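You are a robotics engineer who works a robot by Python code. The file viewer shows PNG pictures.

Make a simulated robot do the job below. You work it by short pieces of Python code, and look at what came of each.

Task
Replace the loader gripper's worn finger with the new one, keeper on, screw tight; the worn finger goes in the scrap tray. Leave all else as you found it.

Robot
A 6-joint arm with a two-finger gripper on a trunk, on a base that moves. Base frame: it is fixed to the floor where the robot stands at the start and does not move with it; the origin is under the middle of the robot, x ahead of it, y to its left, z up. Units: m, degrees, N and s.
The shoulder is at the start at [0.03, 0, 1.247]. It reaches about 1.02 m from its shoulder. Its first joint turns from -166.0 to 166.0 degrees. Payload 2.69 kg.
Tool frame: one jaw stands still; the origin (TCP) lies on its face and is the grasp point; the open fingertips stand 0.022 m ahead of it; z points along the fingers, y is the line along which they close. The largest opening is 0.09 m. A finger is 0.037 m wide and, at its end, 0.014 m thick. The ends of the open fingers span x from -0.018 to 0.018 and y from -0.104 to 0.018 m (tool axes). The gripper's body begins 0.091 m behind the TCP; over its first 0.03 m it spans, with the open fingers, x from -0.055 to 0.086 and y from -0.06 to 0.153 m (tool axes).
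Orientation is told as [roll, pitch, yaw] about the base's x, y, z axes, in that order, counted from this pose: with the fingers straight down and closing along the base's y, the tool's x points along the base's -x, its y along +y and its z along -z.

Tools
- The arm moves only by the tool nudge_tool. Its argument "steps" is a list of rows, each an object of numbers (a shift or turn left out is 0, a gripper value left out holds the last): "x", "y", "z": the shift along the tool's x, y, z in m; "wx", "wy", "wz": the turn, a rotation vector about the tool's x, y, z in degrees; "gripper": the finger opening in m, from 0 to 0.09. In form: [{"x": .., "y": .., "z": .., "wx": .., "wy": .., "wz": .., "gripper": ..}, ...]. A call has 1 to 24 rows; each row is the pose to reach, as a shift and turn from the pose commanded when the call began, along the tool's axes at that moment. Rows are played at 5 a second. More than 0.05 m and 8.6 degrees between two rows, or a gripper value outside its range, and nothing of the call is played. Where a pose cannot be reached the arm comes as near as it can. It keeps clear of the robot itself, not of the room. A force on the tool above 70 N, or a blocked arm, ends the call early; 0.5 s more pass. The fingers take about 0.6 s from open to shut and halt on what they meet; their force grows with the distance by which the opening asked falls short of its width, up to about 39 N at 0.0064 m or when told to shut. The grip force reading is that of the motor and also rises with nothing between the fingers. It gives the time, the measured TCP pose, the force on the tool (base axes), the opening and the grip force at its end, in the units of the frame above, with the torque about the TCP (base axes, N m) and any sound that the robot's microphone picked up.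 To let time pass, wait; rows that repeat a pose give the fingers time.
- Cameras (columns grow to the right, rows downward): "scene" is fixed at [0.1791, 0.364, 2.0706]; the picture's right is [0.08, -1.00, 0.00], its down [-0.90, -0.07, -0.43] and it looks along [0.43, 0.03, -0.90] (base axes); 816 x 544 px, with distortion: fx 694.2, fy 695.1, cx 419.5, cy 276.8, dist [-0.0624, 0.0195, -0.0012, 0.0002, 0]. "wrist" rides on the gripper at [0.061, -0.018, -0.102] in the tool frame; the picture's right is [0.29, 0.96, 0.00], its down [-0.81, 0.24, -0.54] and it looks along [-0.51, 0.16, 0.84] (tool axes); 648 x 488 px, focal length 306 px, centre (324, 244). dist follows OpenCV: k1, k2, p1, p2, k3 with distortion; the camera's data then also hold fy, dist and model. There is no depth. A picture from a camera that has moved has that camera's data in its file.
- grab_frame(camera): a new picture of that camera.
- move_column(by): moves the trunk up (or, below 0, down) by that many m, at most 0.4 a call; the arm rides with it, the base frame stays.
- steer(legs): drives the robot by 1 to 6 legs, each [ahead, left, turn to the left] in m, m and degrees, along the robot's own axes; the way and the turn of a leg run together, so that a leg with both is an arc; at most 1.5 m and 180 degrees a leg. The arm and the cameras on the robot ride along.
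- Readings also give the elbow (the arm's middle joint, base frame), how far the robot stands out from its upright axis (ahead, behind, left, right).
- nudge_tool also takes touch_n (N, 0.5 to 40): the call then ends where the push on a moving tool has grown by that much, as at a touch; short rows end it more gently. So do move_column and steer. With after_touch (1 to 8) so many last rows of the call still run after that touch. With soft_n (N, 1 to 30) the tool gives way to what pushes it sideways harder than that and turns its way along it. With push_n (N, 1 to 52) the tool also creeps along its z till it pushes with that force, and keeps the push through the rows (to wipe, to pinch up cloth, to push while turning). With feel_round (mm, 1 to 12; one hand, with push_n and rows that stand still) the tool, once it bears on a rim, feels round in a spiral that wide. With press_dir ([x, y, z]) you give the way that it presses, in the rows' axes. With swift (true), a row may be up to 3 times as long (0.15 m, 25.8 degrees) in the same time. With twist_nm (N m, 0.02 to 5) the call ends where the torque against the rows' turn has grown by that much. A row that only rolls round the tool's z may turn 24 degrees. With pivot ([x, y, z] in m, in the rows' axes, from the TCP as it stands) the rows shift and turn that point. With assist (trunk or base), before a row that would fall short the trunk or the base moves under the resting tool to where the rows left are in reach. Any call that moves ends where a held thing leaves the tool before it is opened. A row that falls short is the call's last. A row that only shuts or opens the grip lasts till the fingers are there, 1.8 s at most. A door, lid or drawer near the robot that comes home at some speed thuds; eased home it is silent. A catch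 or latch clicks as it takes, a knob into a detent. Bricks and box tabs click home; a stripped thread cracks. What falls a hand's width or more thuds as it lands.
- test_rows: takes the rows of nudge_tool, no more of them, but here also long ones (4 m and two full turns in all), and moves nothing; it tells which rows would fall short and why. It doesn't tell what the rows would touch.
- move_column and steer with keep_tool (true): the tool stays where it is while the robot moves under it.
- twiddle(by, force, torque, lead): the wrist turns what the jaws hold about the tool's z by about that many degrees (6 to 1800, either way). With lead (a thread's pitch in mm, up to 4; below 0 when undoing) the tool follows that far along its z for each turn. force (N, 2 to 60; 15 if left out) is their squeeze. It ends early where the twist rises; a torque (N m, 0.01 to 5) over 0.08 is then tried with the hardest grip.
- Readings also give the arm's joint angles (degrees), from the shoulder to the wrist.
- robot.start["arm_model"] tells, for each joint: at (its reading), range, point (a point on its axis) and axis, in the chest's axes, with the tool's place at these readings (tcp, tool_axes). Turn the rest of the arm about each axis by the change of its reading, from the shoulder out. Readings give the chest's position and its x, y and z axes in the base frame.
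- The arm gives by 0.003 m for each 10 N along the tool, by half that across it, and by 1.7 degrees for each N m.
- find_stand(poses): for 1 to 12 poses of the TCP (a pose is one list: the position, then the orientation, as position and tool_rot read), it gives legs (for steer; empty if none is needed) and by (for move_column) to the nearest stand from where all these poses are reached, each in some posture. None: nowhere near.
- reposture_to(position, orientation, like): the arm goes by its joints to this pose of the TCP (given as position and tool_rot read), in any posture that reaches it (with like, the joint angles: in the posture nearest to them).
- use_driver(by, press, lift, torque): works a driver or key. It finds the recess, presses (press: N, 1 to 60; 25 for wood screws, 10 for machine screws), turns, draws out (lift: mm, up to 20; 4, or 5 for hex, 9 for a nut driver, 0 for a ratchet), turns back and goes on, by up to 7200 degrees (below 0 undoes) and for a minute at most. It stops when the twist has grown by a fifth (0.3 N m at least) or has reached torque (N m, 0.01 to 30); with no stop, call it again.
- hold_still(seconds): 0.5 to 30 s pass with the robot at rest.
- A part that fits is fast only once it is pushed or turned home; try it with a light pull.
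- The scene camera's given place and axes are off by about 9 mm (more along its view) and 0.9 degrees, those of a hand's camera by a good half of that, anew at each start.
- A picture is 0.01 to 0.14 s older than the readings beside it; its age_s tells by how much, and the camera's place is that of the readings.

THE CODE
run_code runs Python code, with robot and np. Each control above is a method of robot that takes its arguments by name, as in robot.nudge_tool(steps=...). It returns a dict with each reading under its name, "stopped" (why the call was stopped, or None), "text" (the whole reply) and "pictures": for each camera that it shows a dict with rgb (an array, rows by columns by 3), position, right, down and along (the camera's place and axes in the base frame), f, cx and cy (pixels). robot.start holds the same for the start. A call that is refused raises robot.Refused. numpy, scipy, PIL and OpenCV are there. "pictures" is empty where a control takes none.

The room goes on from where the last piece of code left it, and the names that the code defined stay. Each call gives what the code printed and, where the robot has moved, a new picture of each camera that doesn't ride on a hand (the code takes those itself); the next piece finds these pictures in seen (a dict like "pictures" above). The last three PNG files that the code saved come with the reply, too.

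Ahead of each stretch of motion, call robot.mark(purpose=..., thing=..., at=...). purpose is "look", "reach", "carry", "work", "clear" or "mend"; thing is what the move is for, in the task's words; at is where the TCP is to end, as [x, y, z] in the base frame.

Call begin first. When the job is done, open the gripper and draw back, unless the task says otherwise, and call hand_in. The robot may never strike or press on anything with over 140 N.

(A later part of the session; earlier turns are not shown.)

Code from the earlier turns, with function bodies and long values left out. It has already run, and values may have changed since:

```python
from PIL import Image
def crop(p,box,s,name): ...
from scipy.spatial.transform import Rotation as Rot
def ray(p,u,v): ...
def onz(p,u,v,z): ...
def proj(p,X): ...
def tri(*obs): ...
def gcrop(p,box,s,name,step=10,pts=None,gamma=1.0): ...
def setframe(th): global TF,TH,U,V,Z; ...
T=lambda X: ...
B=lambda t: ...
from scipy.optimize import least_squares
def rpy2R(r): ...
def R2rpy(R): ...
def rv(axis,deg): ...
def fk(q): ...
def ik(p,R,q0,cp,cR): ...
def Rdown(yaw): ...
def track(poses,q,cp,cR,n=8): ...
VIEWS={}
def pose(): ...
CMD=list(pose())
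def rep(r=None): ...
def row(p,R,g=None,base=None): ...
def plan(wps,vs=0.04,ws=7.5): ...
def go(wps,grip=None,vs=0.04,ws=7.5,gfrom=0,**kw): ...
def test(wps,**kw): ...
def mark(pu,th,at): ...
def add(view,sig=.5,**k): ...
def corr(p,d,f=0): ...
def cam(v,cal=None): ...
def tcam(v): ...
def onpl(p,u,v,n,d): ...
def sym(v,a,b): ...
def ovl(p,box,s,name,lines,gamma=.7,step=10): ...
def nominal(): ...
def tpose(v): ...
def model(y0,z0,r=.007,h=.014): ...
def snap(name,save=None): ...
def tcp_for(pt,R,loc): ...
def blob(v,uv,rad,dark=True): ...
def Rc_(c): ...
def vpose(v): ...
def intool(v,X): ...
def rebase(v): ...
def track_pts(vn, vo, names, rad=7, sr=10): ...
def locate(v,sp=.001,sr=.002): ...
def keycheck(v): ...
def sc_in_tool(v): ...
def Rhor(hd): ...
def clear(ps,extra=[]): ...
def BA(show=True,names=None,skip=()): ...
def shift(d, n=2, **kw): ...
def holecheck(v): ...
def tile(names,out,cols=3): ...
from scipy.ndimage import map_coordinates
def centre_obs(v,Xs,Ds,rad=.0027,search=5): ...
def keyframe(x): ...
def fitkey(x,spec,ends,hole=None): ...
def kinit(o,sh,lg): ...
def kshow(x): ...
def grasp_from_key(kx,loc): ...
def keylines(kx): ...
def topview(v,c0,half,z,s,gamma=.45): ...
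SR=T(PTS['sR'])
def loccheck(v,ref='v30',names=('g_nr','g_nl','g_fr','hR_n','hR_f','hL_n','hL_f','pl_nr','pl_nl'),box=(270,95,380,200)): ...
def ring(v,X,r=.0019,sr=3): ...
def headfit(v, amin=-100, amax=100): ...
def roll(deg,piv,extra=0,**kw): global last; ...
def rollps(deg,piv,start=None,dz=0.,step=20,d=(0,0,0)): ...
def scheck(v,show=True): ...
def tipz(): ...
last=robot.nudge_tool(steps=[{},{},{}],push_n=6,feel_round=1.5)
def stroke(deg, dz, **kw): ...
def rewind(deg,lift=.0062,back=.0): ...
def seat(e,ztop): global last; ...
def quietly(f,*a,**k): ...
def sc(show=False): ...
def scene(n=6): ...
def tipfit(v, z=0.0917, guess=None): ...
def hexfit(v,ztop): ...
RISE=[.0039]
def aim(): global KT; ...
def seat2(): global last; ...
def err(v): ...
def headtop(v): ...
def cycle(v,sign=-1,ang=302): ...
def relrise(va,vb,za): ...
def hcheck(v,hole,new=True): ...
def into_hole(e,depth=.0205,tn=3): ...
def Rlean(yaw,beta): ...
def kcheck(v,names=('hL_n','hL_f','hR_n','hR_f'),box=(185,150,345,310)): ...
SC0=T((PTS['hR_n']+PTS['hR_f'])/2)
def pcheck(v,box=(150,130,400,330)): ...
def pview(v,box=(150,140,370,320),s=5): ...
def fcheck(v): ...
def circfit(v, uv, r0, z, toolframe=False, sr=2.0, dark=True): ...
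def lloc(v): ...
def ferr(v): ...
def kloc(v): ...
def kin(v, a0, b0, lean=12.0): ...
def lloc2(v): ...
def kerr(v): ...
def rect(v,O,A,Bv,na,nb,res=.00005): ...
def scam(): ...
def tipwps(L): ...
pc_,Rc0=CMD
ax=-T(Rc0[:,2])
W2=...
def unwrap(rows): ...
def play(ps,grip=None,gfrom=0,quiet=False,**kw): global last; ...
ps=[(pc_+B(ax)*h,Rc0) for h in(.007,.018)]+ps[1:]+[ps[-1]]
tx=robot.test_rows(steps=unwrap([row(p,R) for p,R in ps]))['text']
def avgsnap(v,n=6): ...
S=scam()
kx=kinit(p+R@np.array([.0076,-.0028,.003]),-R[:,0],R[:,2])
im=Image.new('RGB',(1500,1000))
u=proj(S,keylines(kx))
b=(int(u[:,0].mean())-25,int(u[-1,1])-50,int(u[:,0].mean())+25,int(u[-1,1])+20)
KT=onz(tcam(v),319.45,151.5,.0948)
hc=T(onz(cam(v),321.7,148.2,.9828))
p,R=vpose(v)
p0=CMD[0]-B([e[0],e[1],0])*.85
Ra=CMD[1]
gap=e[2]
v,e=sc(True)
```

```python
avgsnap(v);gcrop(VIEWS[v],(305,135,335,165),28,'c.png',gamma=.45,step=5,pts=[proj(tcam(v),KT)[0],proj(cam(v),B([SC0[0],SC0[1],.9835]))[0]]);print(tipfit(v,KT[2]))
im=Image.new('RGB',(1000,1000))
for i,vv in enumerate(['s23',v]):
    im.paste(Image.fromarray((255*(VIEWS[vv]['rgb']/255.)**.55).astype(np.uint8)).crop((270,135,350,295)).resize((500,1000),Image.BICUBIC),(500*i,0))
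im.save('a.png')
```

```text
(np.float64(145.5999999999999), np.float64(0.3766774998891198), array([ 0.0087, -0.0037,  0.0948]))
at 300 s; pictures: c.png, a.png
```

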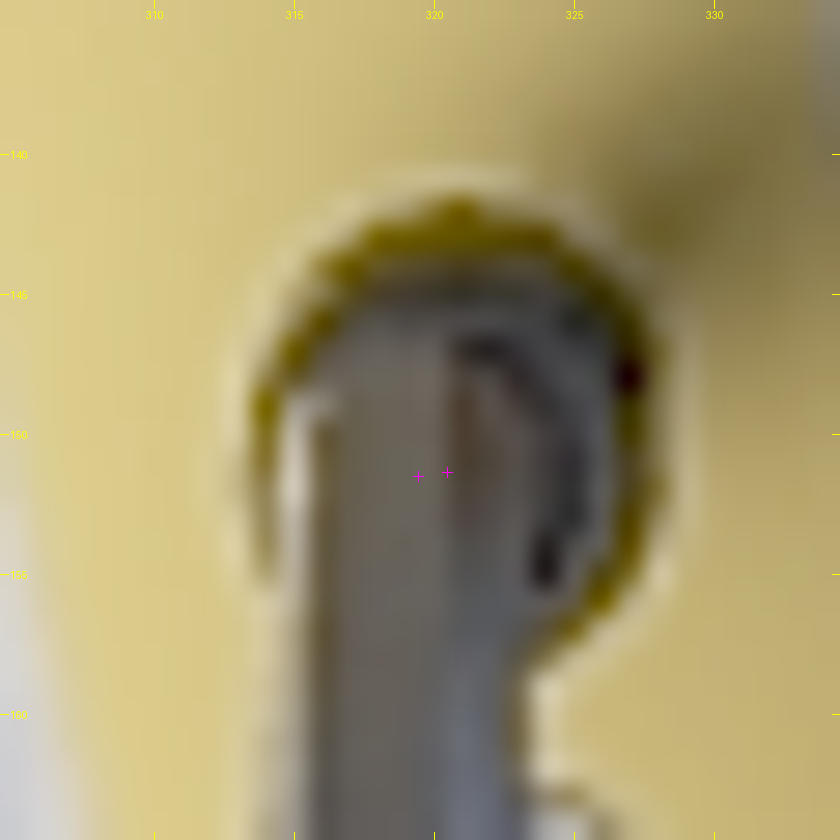

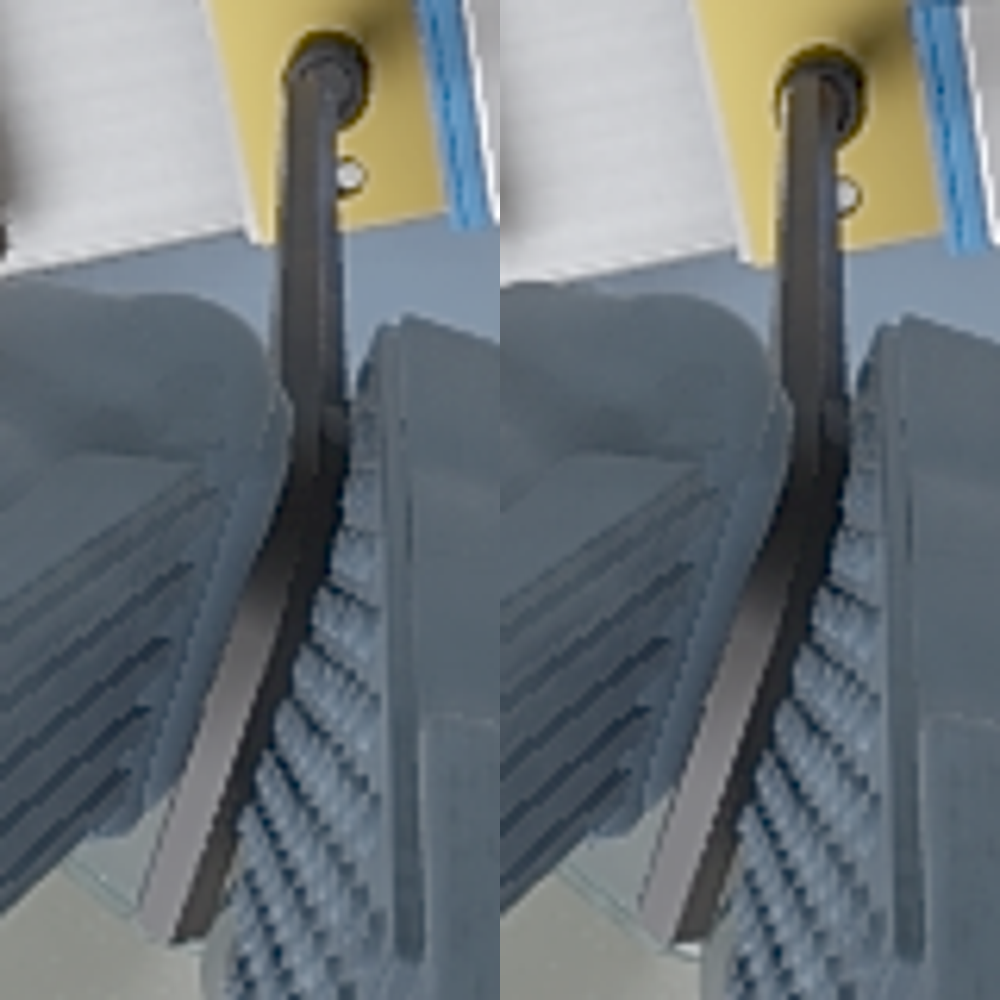

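```python
d=Ra@(onz(tcam(v),320.8,151.6,.0948)-onz(tcam(v),319.45,151.3,.0948));print(T(d))
rebase(v);p0=CMD[0]+d;Ra=CMD[1]
play([(p0-Z*dz,Ra) for dz in(-.0005,-.0003,.001,.0025,.004,.0055)],touch_n=6)
v,e=sc(True);print(e,tipz(),headtop(v))
```

```text
[-0.0004 -0.0008  0.    ]
t 301.6 uvz [ 0.7216 -0.1543  1.0736] rot [0.1, 0.1, 168.5] F [1.1 0.4 4.9] M [ 0.   -0.03 -0.01] grip 0.0053 37.1 q [11.8, 34.8, 0.0, 101.6, 0.0, 43.2, -162.6] stop None
    ["joints allow a turn about the tool's z of: [330.0, -10.0]"]
[-0.0007 -0.0006  0.0015] [-0.0012 -0.0004  0.0019] 3.1
at 302 s; pictures: scene, a.png
```

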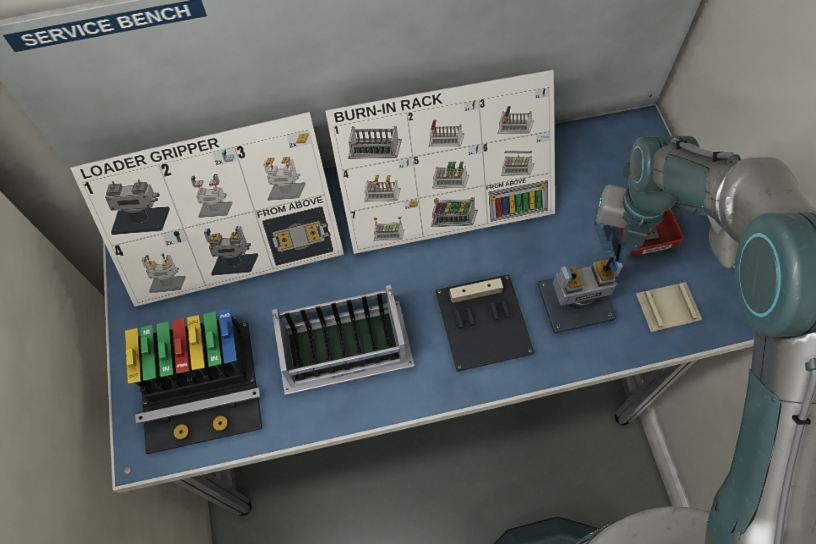

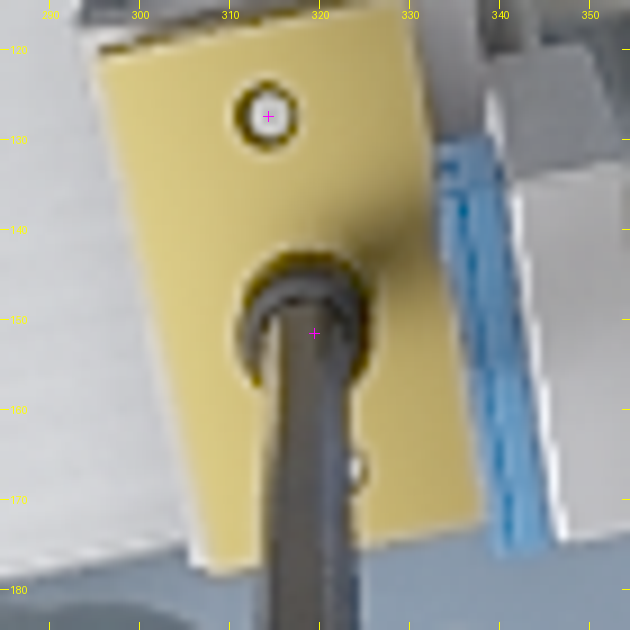

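```python
def stroke2(deg,dz,dxy=(0,0),**kw):
    p0,Ra=CMD;ps=rollps(deg,KT,dz=dz,step=kw.pop('step',17));w=np.cross(Ra[:,2],-Z);out=[]
    for i,(p,R) in enumerate(ps):
        s=min(1,(i+1)/4);Rn_=Rot.from_rotvec(w*s).as_matrix()@R;out.append((p+R@KT-Rn_@KT+B([dxy[0],dxy[1],0])*s,Rn_))
    return play(out,swift=True,**kw)
mark('work','screw',[.737,-.146,1.074])
stroke2(302,-.0010,-e[:2]*.7,twist_nm=.15)
v,e=sc(True);print(e,tipz(),headtop(v))
```

```text
t 305.8 uvz [ 0.7266 -0.1625  1.0729] rot [-0.3, 0.3, -133.6] F [1.2 0.9 4.2] M [ 0.05 -0.09  0.01] grip 0.0047 37.2 q [12.7, 35.6, 0.0, 100.4, 0.5, 43.8, 138.3] stop None
    ["joints allow a turn about the tool's z of: [30.0, -310.0]"]
[ 0.0003 -0.0002  0.0004] [-0.0001 -0.     -0.0011] 2.9
at 306 s; pictures: scene, a.png
```

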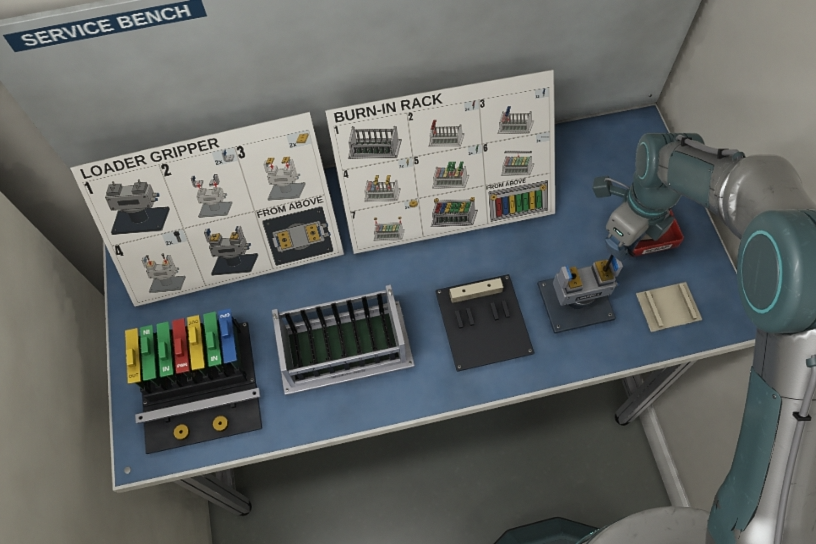

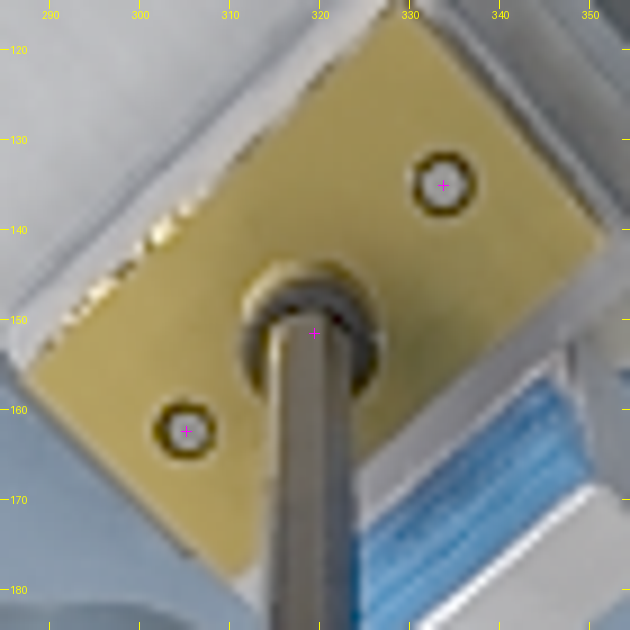

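```python
RISE[0]=.0032
def rewind2(yaw,e_now,hover):
    # from the seated pose: lift out, wind back to yaw, end 'hover' over SR
    p0,Ra=CMD;tip=T(p0+Ra@KT);zt=SR[2]+hover
    lift=zt+.001-tip[2];st=(p0+Z*lift,Ra)
    cur=(R2rpy(Ra)[2]-17.5+180)%360-180
    return play([(p0+Z*lift*.5,Ra),st,st]+rollps(cur-yaw,KT,start=st,dz=-.001,step=22),swift=True)
def look():
    v,e=sc();avgsnap(v,4);print(v,'e',e.round(4),'cmd',(T(CMD[0]+CMD[1]@KT)-[SC0[0],SC0[1],SR[2]]).round(4),'head',headtop(v),'tipfit',tipfit(v,KT[2]),'yaw',round((R2rpy(vpose(v)[1])[2]-17.5+180)%360-180,1))
    gcrop(VIEWS[v],(305,135,335,165),24,'c.png',gamma=.45,step=5,pts=[proj(tcam(v),KT)[0],proj(cam(v),B([SC0[0],SC0[1],.9793+RISE[0]]))[0]]);return v,e
mark('work','screw',[.723,-.152,1.08])
rewind2(151,e,RISE[0]+.0013+.0017)
v,e=look()
```

```text
t 310.0 uvz [ 0.7216 -0.1541  1.0799] rot [-0.1, 0.1, 168.2] F [-0.1 -0.1  0. ] M [ 0.01 -0.    0.  ] grip 0.0047 37.1 q [12.0, 34.2, 0.0, 101.6, 0.1, 43.8, -162.7] stop None
    ["joints allow a turn about the tool's z of: [330.0, -10.0]"]
s27 e [-0.0009 -0.0011  0.0066] cmd [0.0003 0.0003 0.0062] head 1.2 tipfit (np.float64(145.5999999999999), np.float64(0.2684039921940169), array([ 0.0087, -0.0037,  0.0948])) yaw 150.8
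at 310 s; pictures: scene, c.png
```

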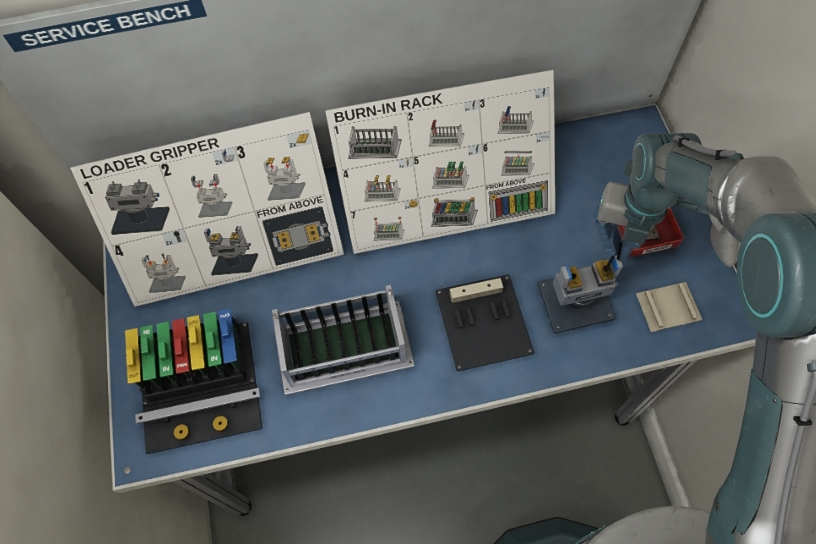

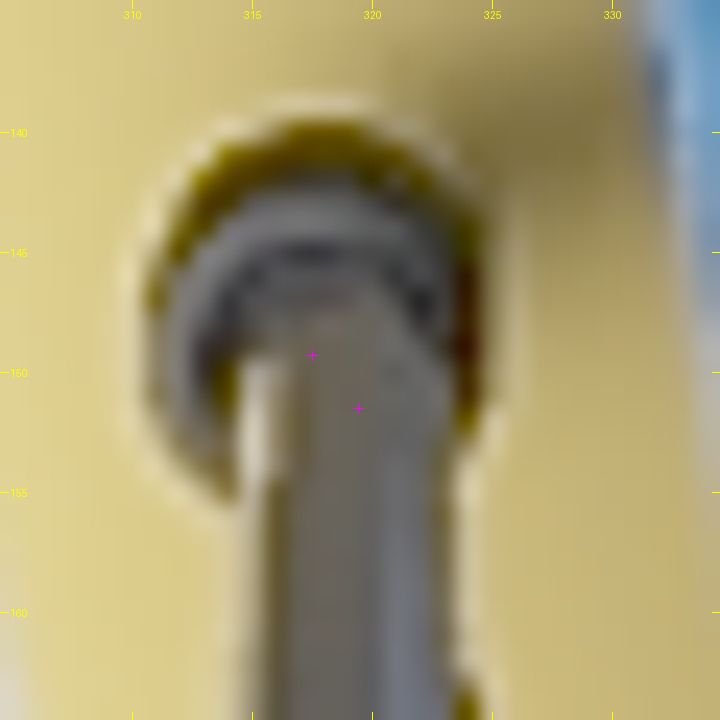

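```python
def seat3(v,e,k=.65):
    ztop=RISE[0]+.0013
    for i in range(3):
        if i==0:
            p0=CMD[0]-B([e[0],e[1],0])*k;gap=max(e[2]-ztop,.0005);dzs=(gap*.4,gap-.0003,gap+.001,gap+.0025,gap+.004,gap+.0052)
        else:
            rebase(v);p0=CMD[0]-B([e[0],e[1],0])*.9;dzs=(-.0005,-.0003,.001,.0025,.004,.0053)
        Ra=CMD[1];play([(p0-Z*dz,Ra) for dz in dzs],touch_n=7,quiet=True)
        v,e=sc(True);dep=ztop-e[2]
        print('  seat',v,e.round(4),'raw',tipz()[2],'depth',round(dep,4),'stop',last['stopped'] is not None,T(last['wrist_force']).round(1),'grip',last['grip_width'],'t',last['time_s'])
        if dep>=.0022: return v,e,True
        if np.linalg.norm(e[:2])>.0016 or np.linalg.norm(e[:2])<.00025: break
    return v,e,False
v,e,ok=seat3(v,e)
```

```text
seat s28 [-0.0002 -0.0002  0.0004] raw -0.0001 depth 0.0041 stop False [-0.3 -0.   2.6] grip 0.0047 t 311.4
at 311 s; pictures: scene, a.png
```

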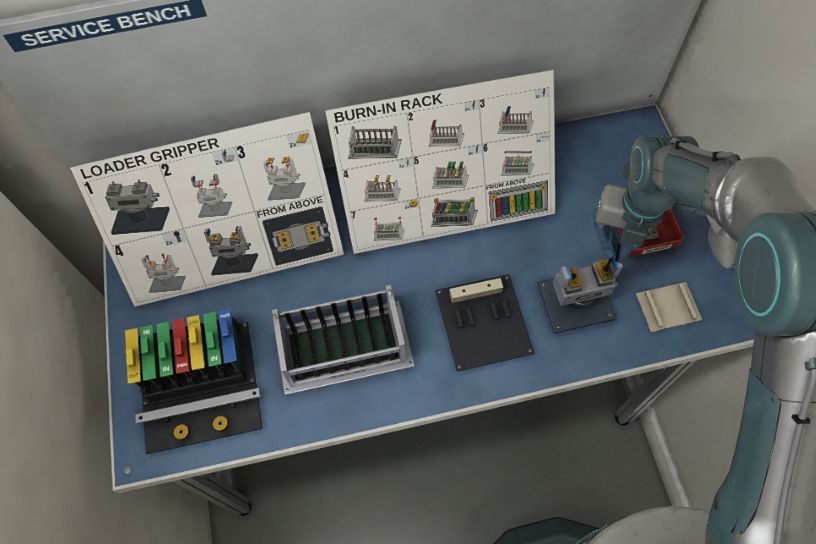

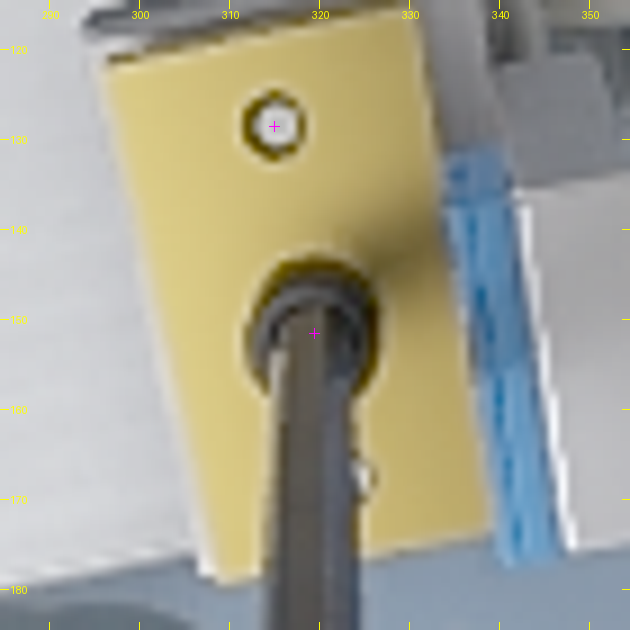

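```python
def cycle3(v,e):
    mark('work','screw',[.727,-.162,1.069+RISE[0]])
    stroke2(302,-.0012,-e[:2]*.5,twist_nm=.15,quiet=True);rep()
    v,e=sc(True);print(' after stroke',v,e.round(4),tipz(),headtop(v))
    if last['stopped']: return v,e,False
    RISE[0]-=.00084
    rewind2(151,e,RISE[0]+.0013+.0017)
    v,e=look()
    if np.linalg.norm(e[:2])>.0025: return v,e,False
    return seat3(v,e)
v,e,ok=cycle3(v,e);print(ok,RISE)
```

```text
t 315.8 uvz [ 0.7277 -0.1602  1.0709] rot [-0.1, 0.0, -133.7] F [-0.7 -0.9  6. ] M [-0.05  0.01 -0.03] grip 0.0047 37.2 q [12.4, 35.9, 0.0, 100.0, 0.1, 44.0, 138.7] stop None
    ["joints allow a turn about the tool's z of: [30.0, -310.0]"]
 after stroke s29 [0.0012 0.0005 0.    ] [ 0.0012  0.0002 -0.0004] 2.0
t 319.9 uvz [ 0.7232 -0.1533  1.0759] rot [-0.1, 0.0, 168.3] F [ 0.3 -0.5 -0.1] M [ 0.02 -0.01 -0.03] grip 0.0047 37.4 q [11.8, 34.6, 0.0, 101.3, 0.2, 43.8, -162.7] stop None
    ["joints allow a turn about the tool's z of: [330.0, -10.0]"]
s30 e [0.0003 0.0001 0.0045] cmd [0.001  0.0011 0.0054] head 1.0 tipfit (np.float64(149.3999999999997), np.float64(0.6325891988267136), array([ 0.0064, -0.003 ,  0.0948])) yaw 150.8
  seat s31 [0.0013 0.0001 0.0033] raw 0.003 depth 0.0004 stop True [0.2 0.3 1.7] grip 0.0047 t 321.7
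  seat s32 [-0.0004  0.0006  0.0028] raw 0.0019 depth 0.0008 stop True [-0.1 -0.5  1.6] grip 0.0047 t 323.5
  seat s33 [ 0.0003 -0.0008  0.0036] raw 0.0027 depth 0.0001 stop True [ 0.4 -0.2  1.8] grip 0.0052 t 325.2
False [0.00236]
at 325 s; pictures: scene, c.png, a.png
```

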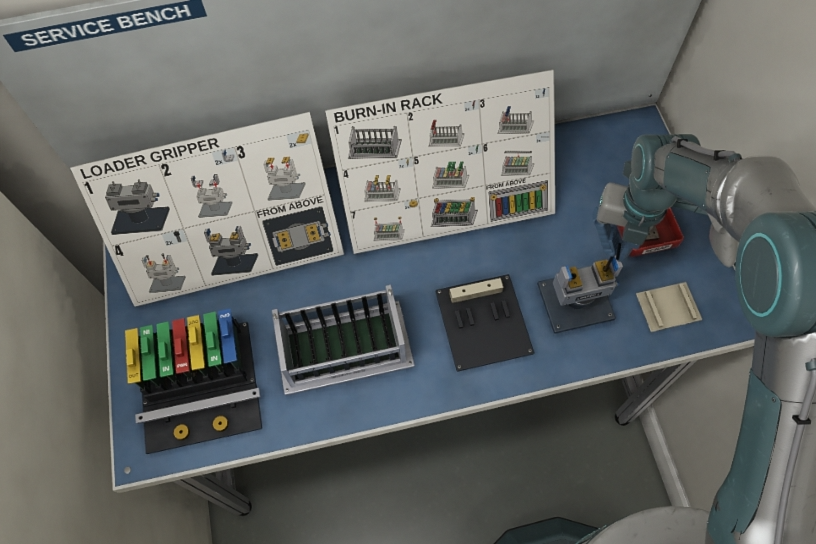

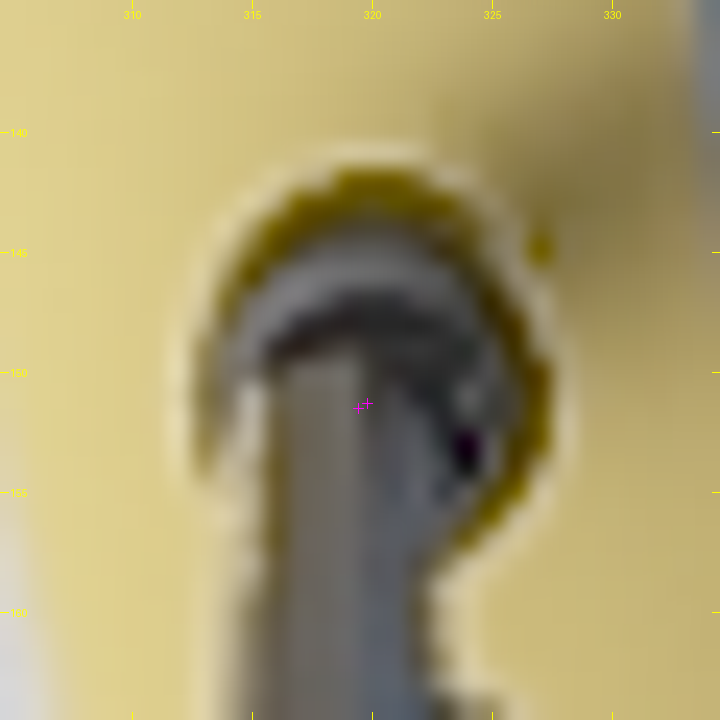

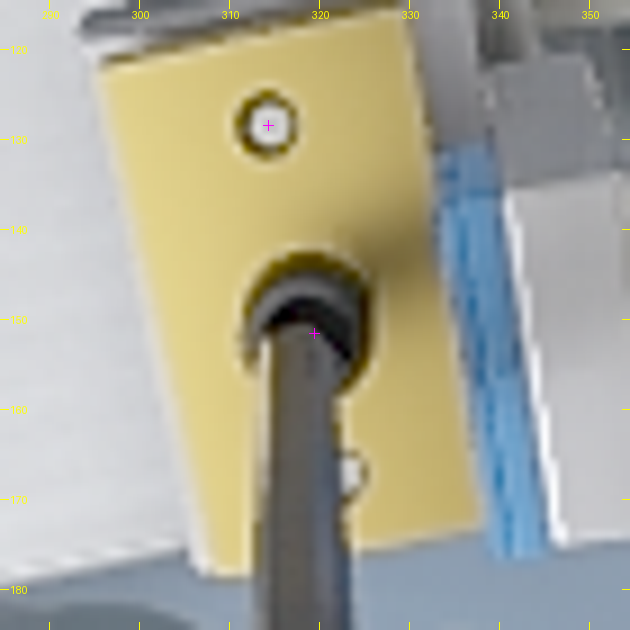

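```python
def tippx(v):
    A=np.log(VIEWS[v]['rgb'].astype(float).mean(2)+10);u0,v0=proj(tcam(v),KT)[0];xs=np.arange(u0-9,u0+9,.1);C=[]
    for y in np.arange(161,186,1.5):
        pr=map_coordinates(A,[0*xs+y,xs],order=1);G=np.zeros(len(xs));G[6:-6]=pr[12:]-pr[:-12];best=(-9,)
        for w_ in range(72,112):
            s=np.minimum(-G[:-w_],G[w_:])+.3*(G[w_:]-G[:-w_]);i=s.argmax()
            if s[i]>best[0]: best=(s[i],(xs[i]+xs[i+w_])/2)
        C.append((y,best[1]))
    C=np.array(C);k=least_squares(lambda k:k[0]+k[1]*(C[:,0]-160)-C[:,1],[u0,0],loss='soft_l1',f_scale=.15).x
    ux=k[0]+k[1]*(v0-160)
    ys=np.arange(v0-7,v0+5,.1);pr=np.mean([map_coordinates(A,[ys,0*ys+ux+d],order=1) for d in(-1.5,-.5,.5)],0);G=pr[12:]-pr[:-12];y=ys[6+G.argmax()]
    return round(ux,2),round(y+4.2,2),round(G.max(),2)
avgsnap(v);print([(vv,tippx(vv)) for vv in('s23','s24','s27','s30',v)])
ux,uy,q=tippx(v);print(onz(tcam(v),ux,uy,.0945))
gcrop(VIEWS[v],(305,135,335,165),24,'c.png',gamma=.45,step=5,pts=[(ux,uy),proj(cam(v),B([SC0[0],SC0[1],.9793+RISE[0]]))[0]])
im=Image.new('RGB',(1500,1000))
for i,vv in enumerate(['s23','s30',v]):
    im.paste(Image.fromarray((255*(VIEWS[vv]['rgb']/255.)**.55).astype(np.uint8)).crop((270,135,350,295)).resize((500,1000),Image.BICUBIC),(500*i,0))
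im.save('a.png')
```

```text
[('s23', (np.float64(319.22), np.float64(150.8), np.float64(0.17))), ('s24', (np.float64(319.37), np.float64(150.6), np.float64(0.37))), ('s27', (np.float64(319.61), np.float64(149.8), np.float64(0.24))), ('s30', (np.float64(318.01), np.float64(153.8), np.float64(0.81))), ('s33', (np.float64(318.16), np.float64(154.8), np.float64(1.1)))]
[ 0.0055 -0.0036  0.0945]
at 325 s; pictures: c.png, a.png
```

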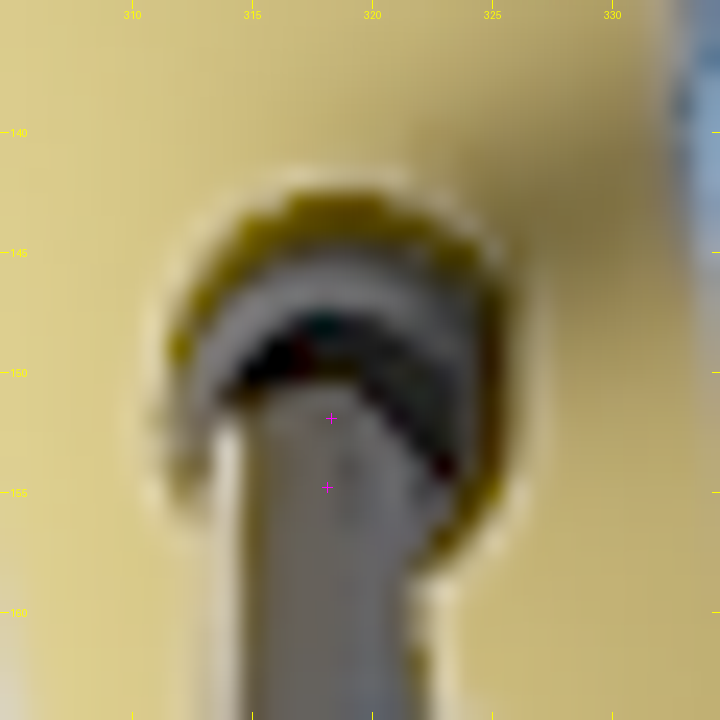

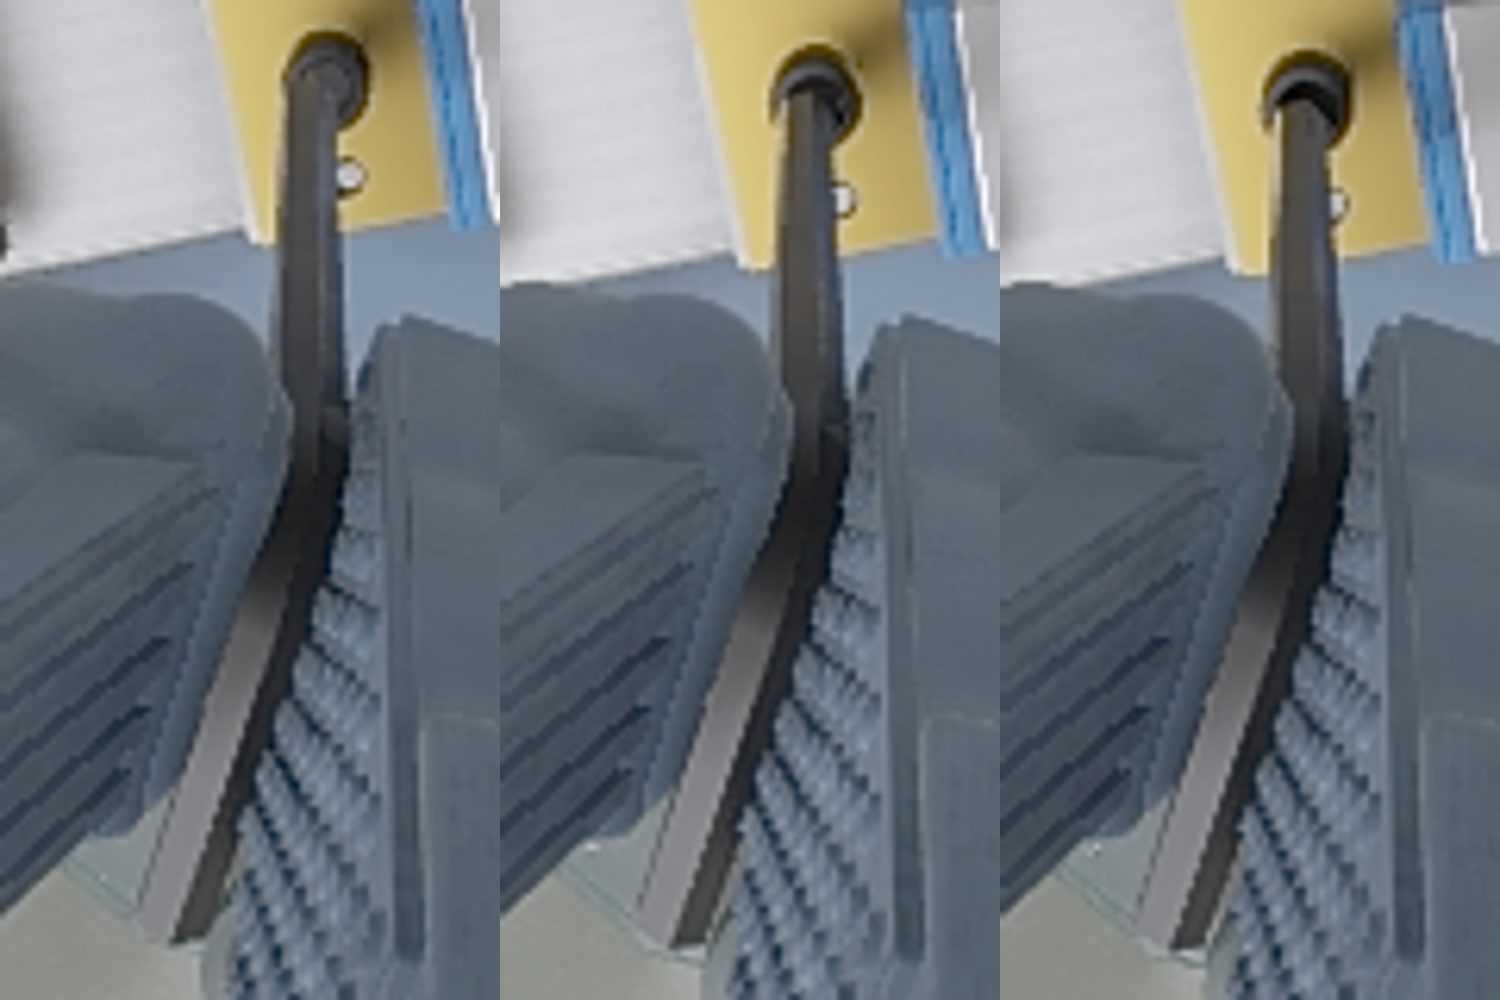

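```python
def retip(v):
    global KT
    ux,uy,q=tippx(v);u0,v0=proj(tcam(v),KT)[0]
    KT=onz(tcam(v),ux,uy if q>.45 else v0,KT[2]);e=err(v);print('  retip',ux,uy,q,KT,'e',e.round(4));return e
def seat3(v,e,k=.65,first=True):
    ztop=RISE[0]+.0010
    for i in range(2):
        e=retip(v)
        if i==0 and first:
            p0=CMD[0]-B([e[0],e[1],0])*k;gap=max(e[2]-ztop,.0005);dzs=(gap*.2,gap-.0005,gap+.001,gap+.0025,gap+.004,gap+.0052)
        else:
            rebase(v);p0=CMD[0]-B([e[0],e[1],0])*.9;dzs=(-.0008,-.0005,.001,.0025,.004,.0053)
        Ra=CMD[1];play([(p0-Z*dz,Ra) for dz in dzs],touch_n=7,quiet=True)
        v,e=sc(True);dep=ztop-e[2]
        print('  seat',v,e.round(4),'raw',tipz()[2],'depth',round(dep,4),'stop',last['stopped'] is not None,T(last['wrist_force']).round(1),'grip',last['grip_width'],'t',last['time_s'])
        if dep>=.0022: return v,e,True
        avgsnap(v,4)
    return v,retip(v),False
KT[2]=.0946
v,e,ok=seat3(v,e,first=False);print(ok)
```

```text
retip 318.15 154.79 1.1 [ 0.0054 -0.0036  0.0946] e [-0.0016  0.0004  0.0038]
  seat s34 [-0.0004 -0.0005 -0.0004] raw -0.0012 depth 0.0037 stop True [0.2 0.5 1.4] grip 0.0052 t 327.2
True
at 327 s; pictures: scene, a.png
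```

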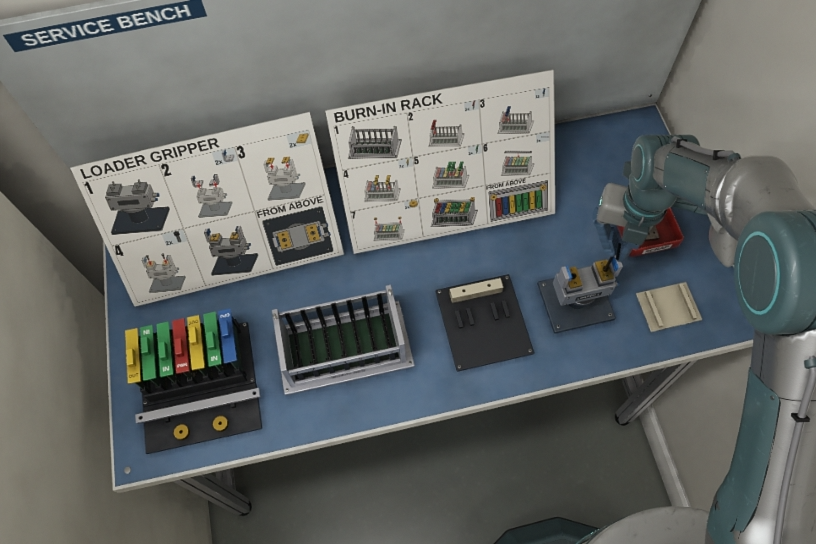

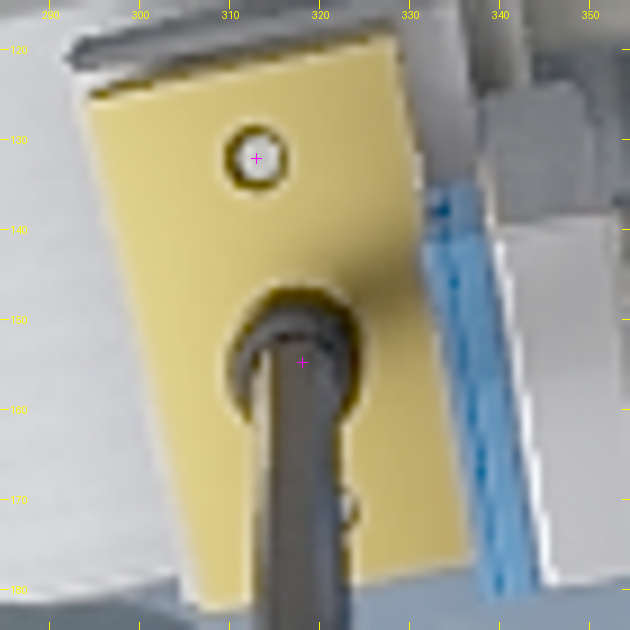

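```python
rebase(v)
v,e,ok=cycle3(v,e);print(ok,RISE)
```

```text
t 331.4 uvz [ 0.7275 -0.159   1.0707] rot [0.0, 0.2, -133.6] F [ 2.1 -2.1  0.8] M [-0.08 -0.15 -0.01] grip 0.0049 37.9 q [12.3, 35.6, 0.0, 100.5, 0.2, 43.5, 138.7] stop None
    ["joints allow a turn about the tool's z of: [30.0, -310.0]"]
 after stroke s35 [-0.0007  0.0013 -0.0004] [-0.0011  0.0013 -0.0016] 1.0
t 335.7 uvz [ 0.7244 -0.1531  1.0756] rot [0.0, 0.1, 168.6] F [ 0.3 -0.3  0.1] M [0.04 0.02 0.02] grip 0.0049 37.6 q [11.8, 34.7, 0.0, 101.2, 0.0, 43.7, -162.6] stop None
    ["joints allow a turn about the tool's z of: [330.0, -10.0]"]
s36 e [-0.0005  0.001   0.0045] cmd [-0.0002 -0.0002  0.0045] head 0.2 tipfit (np.float64(150.58999999999983), np.float64(1.0045651035423386), array([ 0.0054, -0.0036,  0.0946])) yaw 151.0
  retip 318.91 154.79 1.14 [ 0.0056 -0.0031  0.0946] e [-0.0006  0.0005  0.0045]
  seat s37 [-0.0001 -0.     -0.001 ] raw -0.0014 depth 0.0036 stop False [-0.4  0.1  3. ] grip 0.0049 t 337.1
True [0.00152]
at 337 s; pictures: scene, c.png, a.png
```

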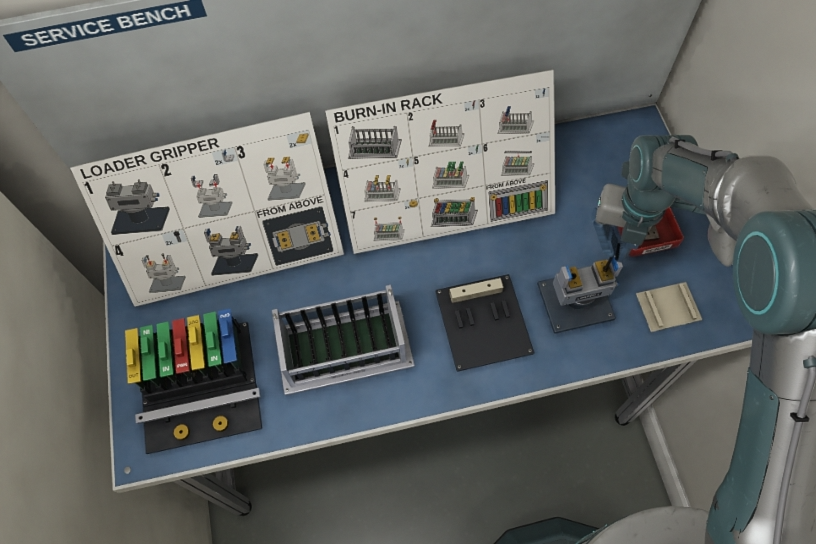

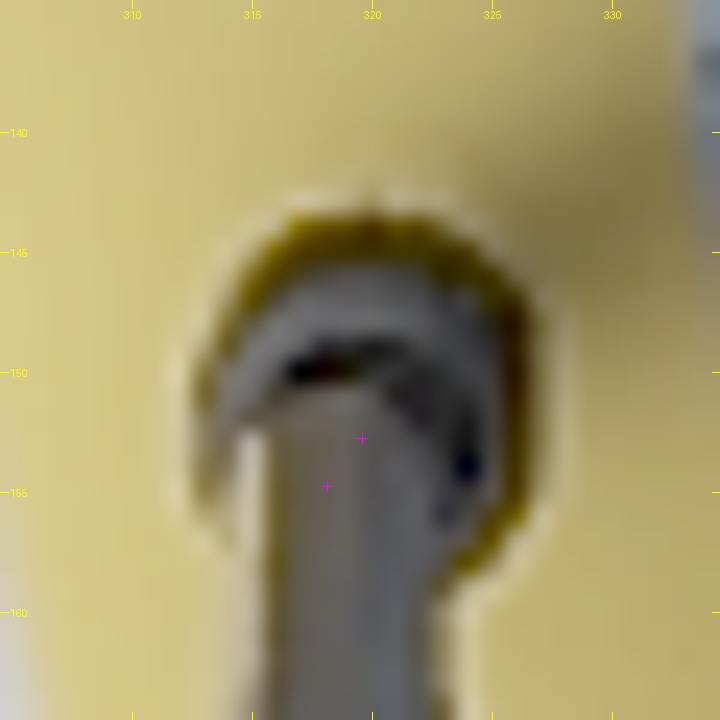

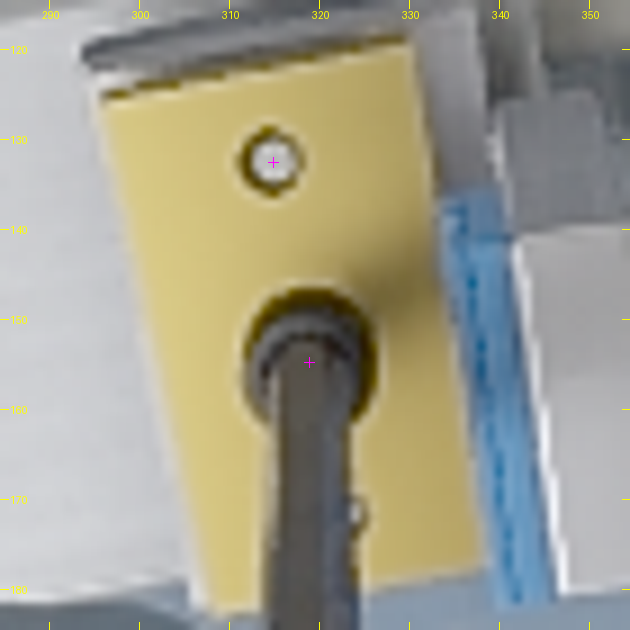

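```python
mark('work','screw',[.7275,-.159,1.069])
stroke2(302,-.0013,-e[:2]*.5,twist_nm=.13,step=9)
v,e=sc(True);print(' after stroke',v,e.round(4),tipz(),headtop(v))
```

```text
t 345.2 uvz [ 0.7287 -0.1609  1.0695] rot [0.0, 0.0, -133.6] F [ 1.  -0.3  7.2] M [ 0.09 -0.05  0.02] grip 0.0049 37.5 q [12.4, 36.0, 0.0, 100.0, 0.2, 43.8, 138.6] stop None
    ["joints allow a turn about the tool's z of: [30.0, -310.0]"]
 after stroke s38 [ 0.0007 -0.0004 -0.0017] [ 0.0001  0.     -0.0025] 0.3
at 345 s; pictures: scene, a.png
```

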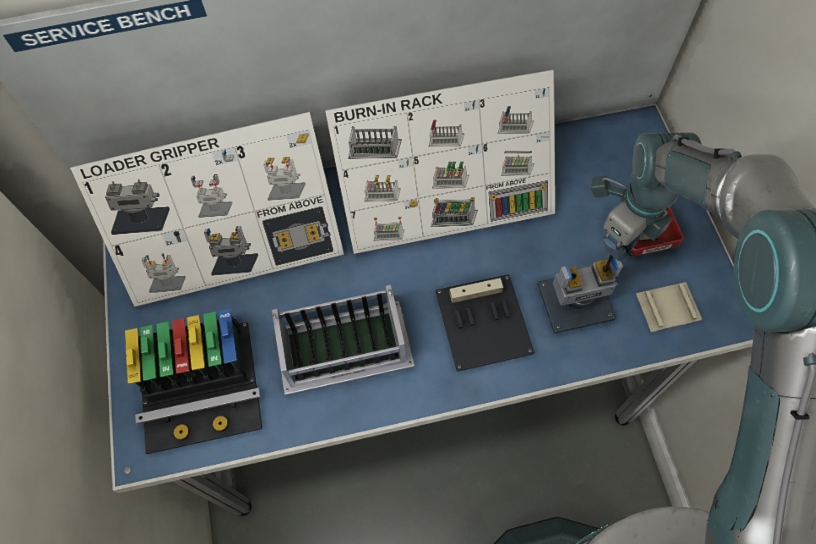

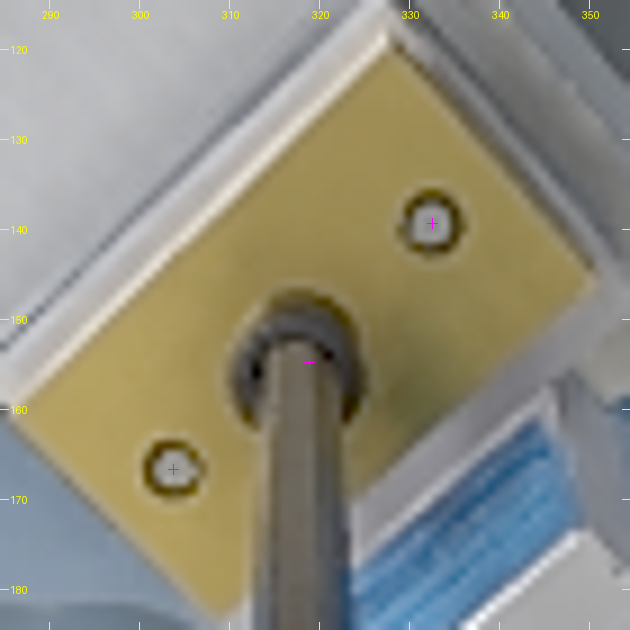

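```python
RISE[0]-=.00084
mark('work','screw',[.7244,-.153,1.07])
rewind2(151,e,RISE[0]+.0013+.0017)
v,e=look()
if np.linalg.norm(e[:2])<.0025: v,e,ok=seat3(v,e);print(ok)
```

```text
t 349.3 uvz [ 0.7227 -0.1554  1.0767] rot [0.1, 0.1, 168.6] F [ 0.2 -0.6  0.2] M [ 0.01  0.02 -0.01] grip 0.0049 37.0 q [11.8, 34.8, 0.0, 101.0, -0.2, 44.0, -162.7] stop None
    ["joints allow a turn about the tool's z of: [330.0, -10.0]"]
s39 e [-0.001  -0.0009  0.0049] cmd [ 0.0001 -0.0011  0.0037] head -0.2 tipfit (np.float64(148.58999999999992), np.float64(0.37902972220237485), array([ 0.0068, -0.0035,  0.0946])) yaw 151.1
  retip 318.56 152.79 0.46 [ 0.0067 -0.0037  0.0946] e [ 0.0003 -0.0009  0.0049]
  seat s40 [ 0.0012 -0.0003  0.0011] raw -0.0002 depth 0.0006 stop True [ 0.3 -0.1  0.6] grip 0.0049 t 351.0
  retip 318.75 155.79 0.93 [ 0.0049 -0.0031  0.0946] e [-0.0008 -0.      0.001 ]
  seat s41 [-0.0002 -0.0001 -0.0013] raw -0.0016 depth 0.003 stop True [-0.  -0.8  1.9] grip 0.0049 t 353.0
True
at 353 s; pictures: scene, c.png, a.png
```

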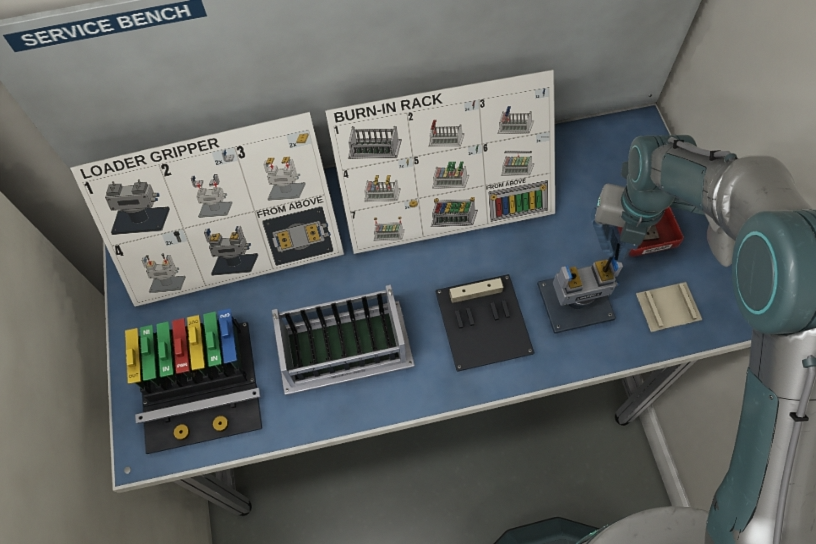

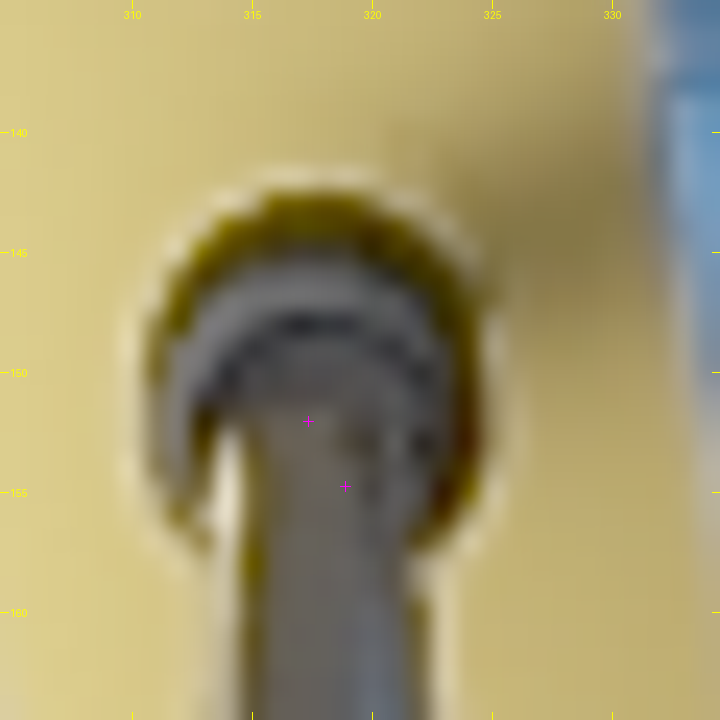

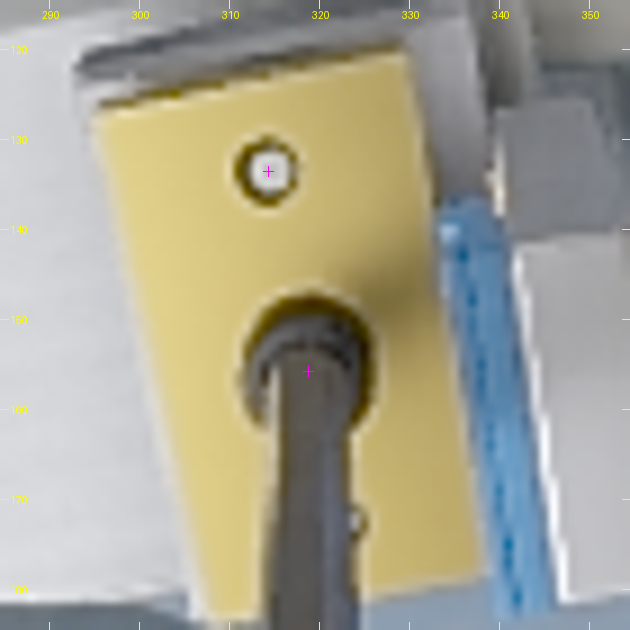

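```python
rebase(v)
def yawnow(): return round((last['tool_rot'][2]-17.5+180)%360-180,1)
p0,Ra=CMD;st=(p0-Z*.0015,Ra)
mark('work','screw',[.7275,-.159,1.069])
ps=[st]+rollps(305,KT,start=st,dz=-.0008,step=7)
play(ps,twist_nm=.15);print(yawnow())
v,e=sc(True);print(v,e.round(4),tipz(),headtop(v))
```

```text
t 361.9 uvz [ 0.7336 -0.1584  1.0697] rot [-0.1, 0.0, -91.0] F [-0.2 -1.2  1.7] M [-0.12 -0.02  0.04] grip 0.0046 37.5 q [12.1, 36.6, 0.0, 99.0, 0.0, 44.3, 96.6] stop stopped in row 16: the torque grew by the amount asked; the commanded pose is now the measured one
    ["joints allow a turn about the tool's z of: [70.0, -270.0]", 'stopped in row 16: the torque grew by the amount asked; the commanded pose is now the measured one']
-108.5
s42 [ 0.0007  0.0012 -0.0022] [ 0.0006  0.0019 -0.0033] 0.1
at 362 s; pictures: scene, a.png
```

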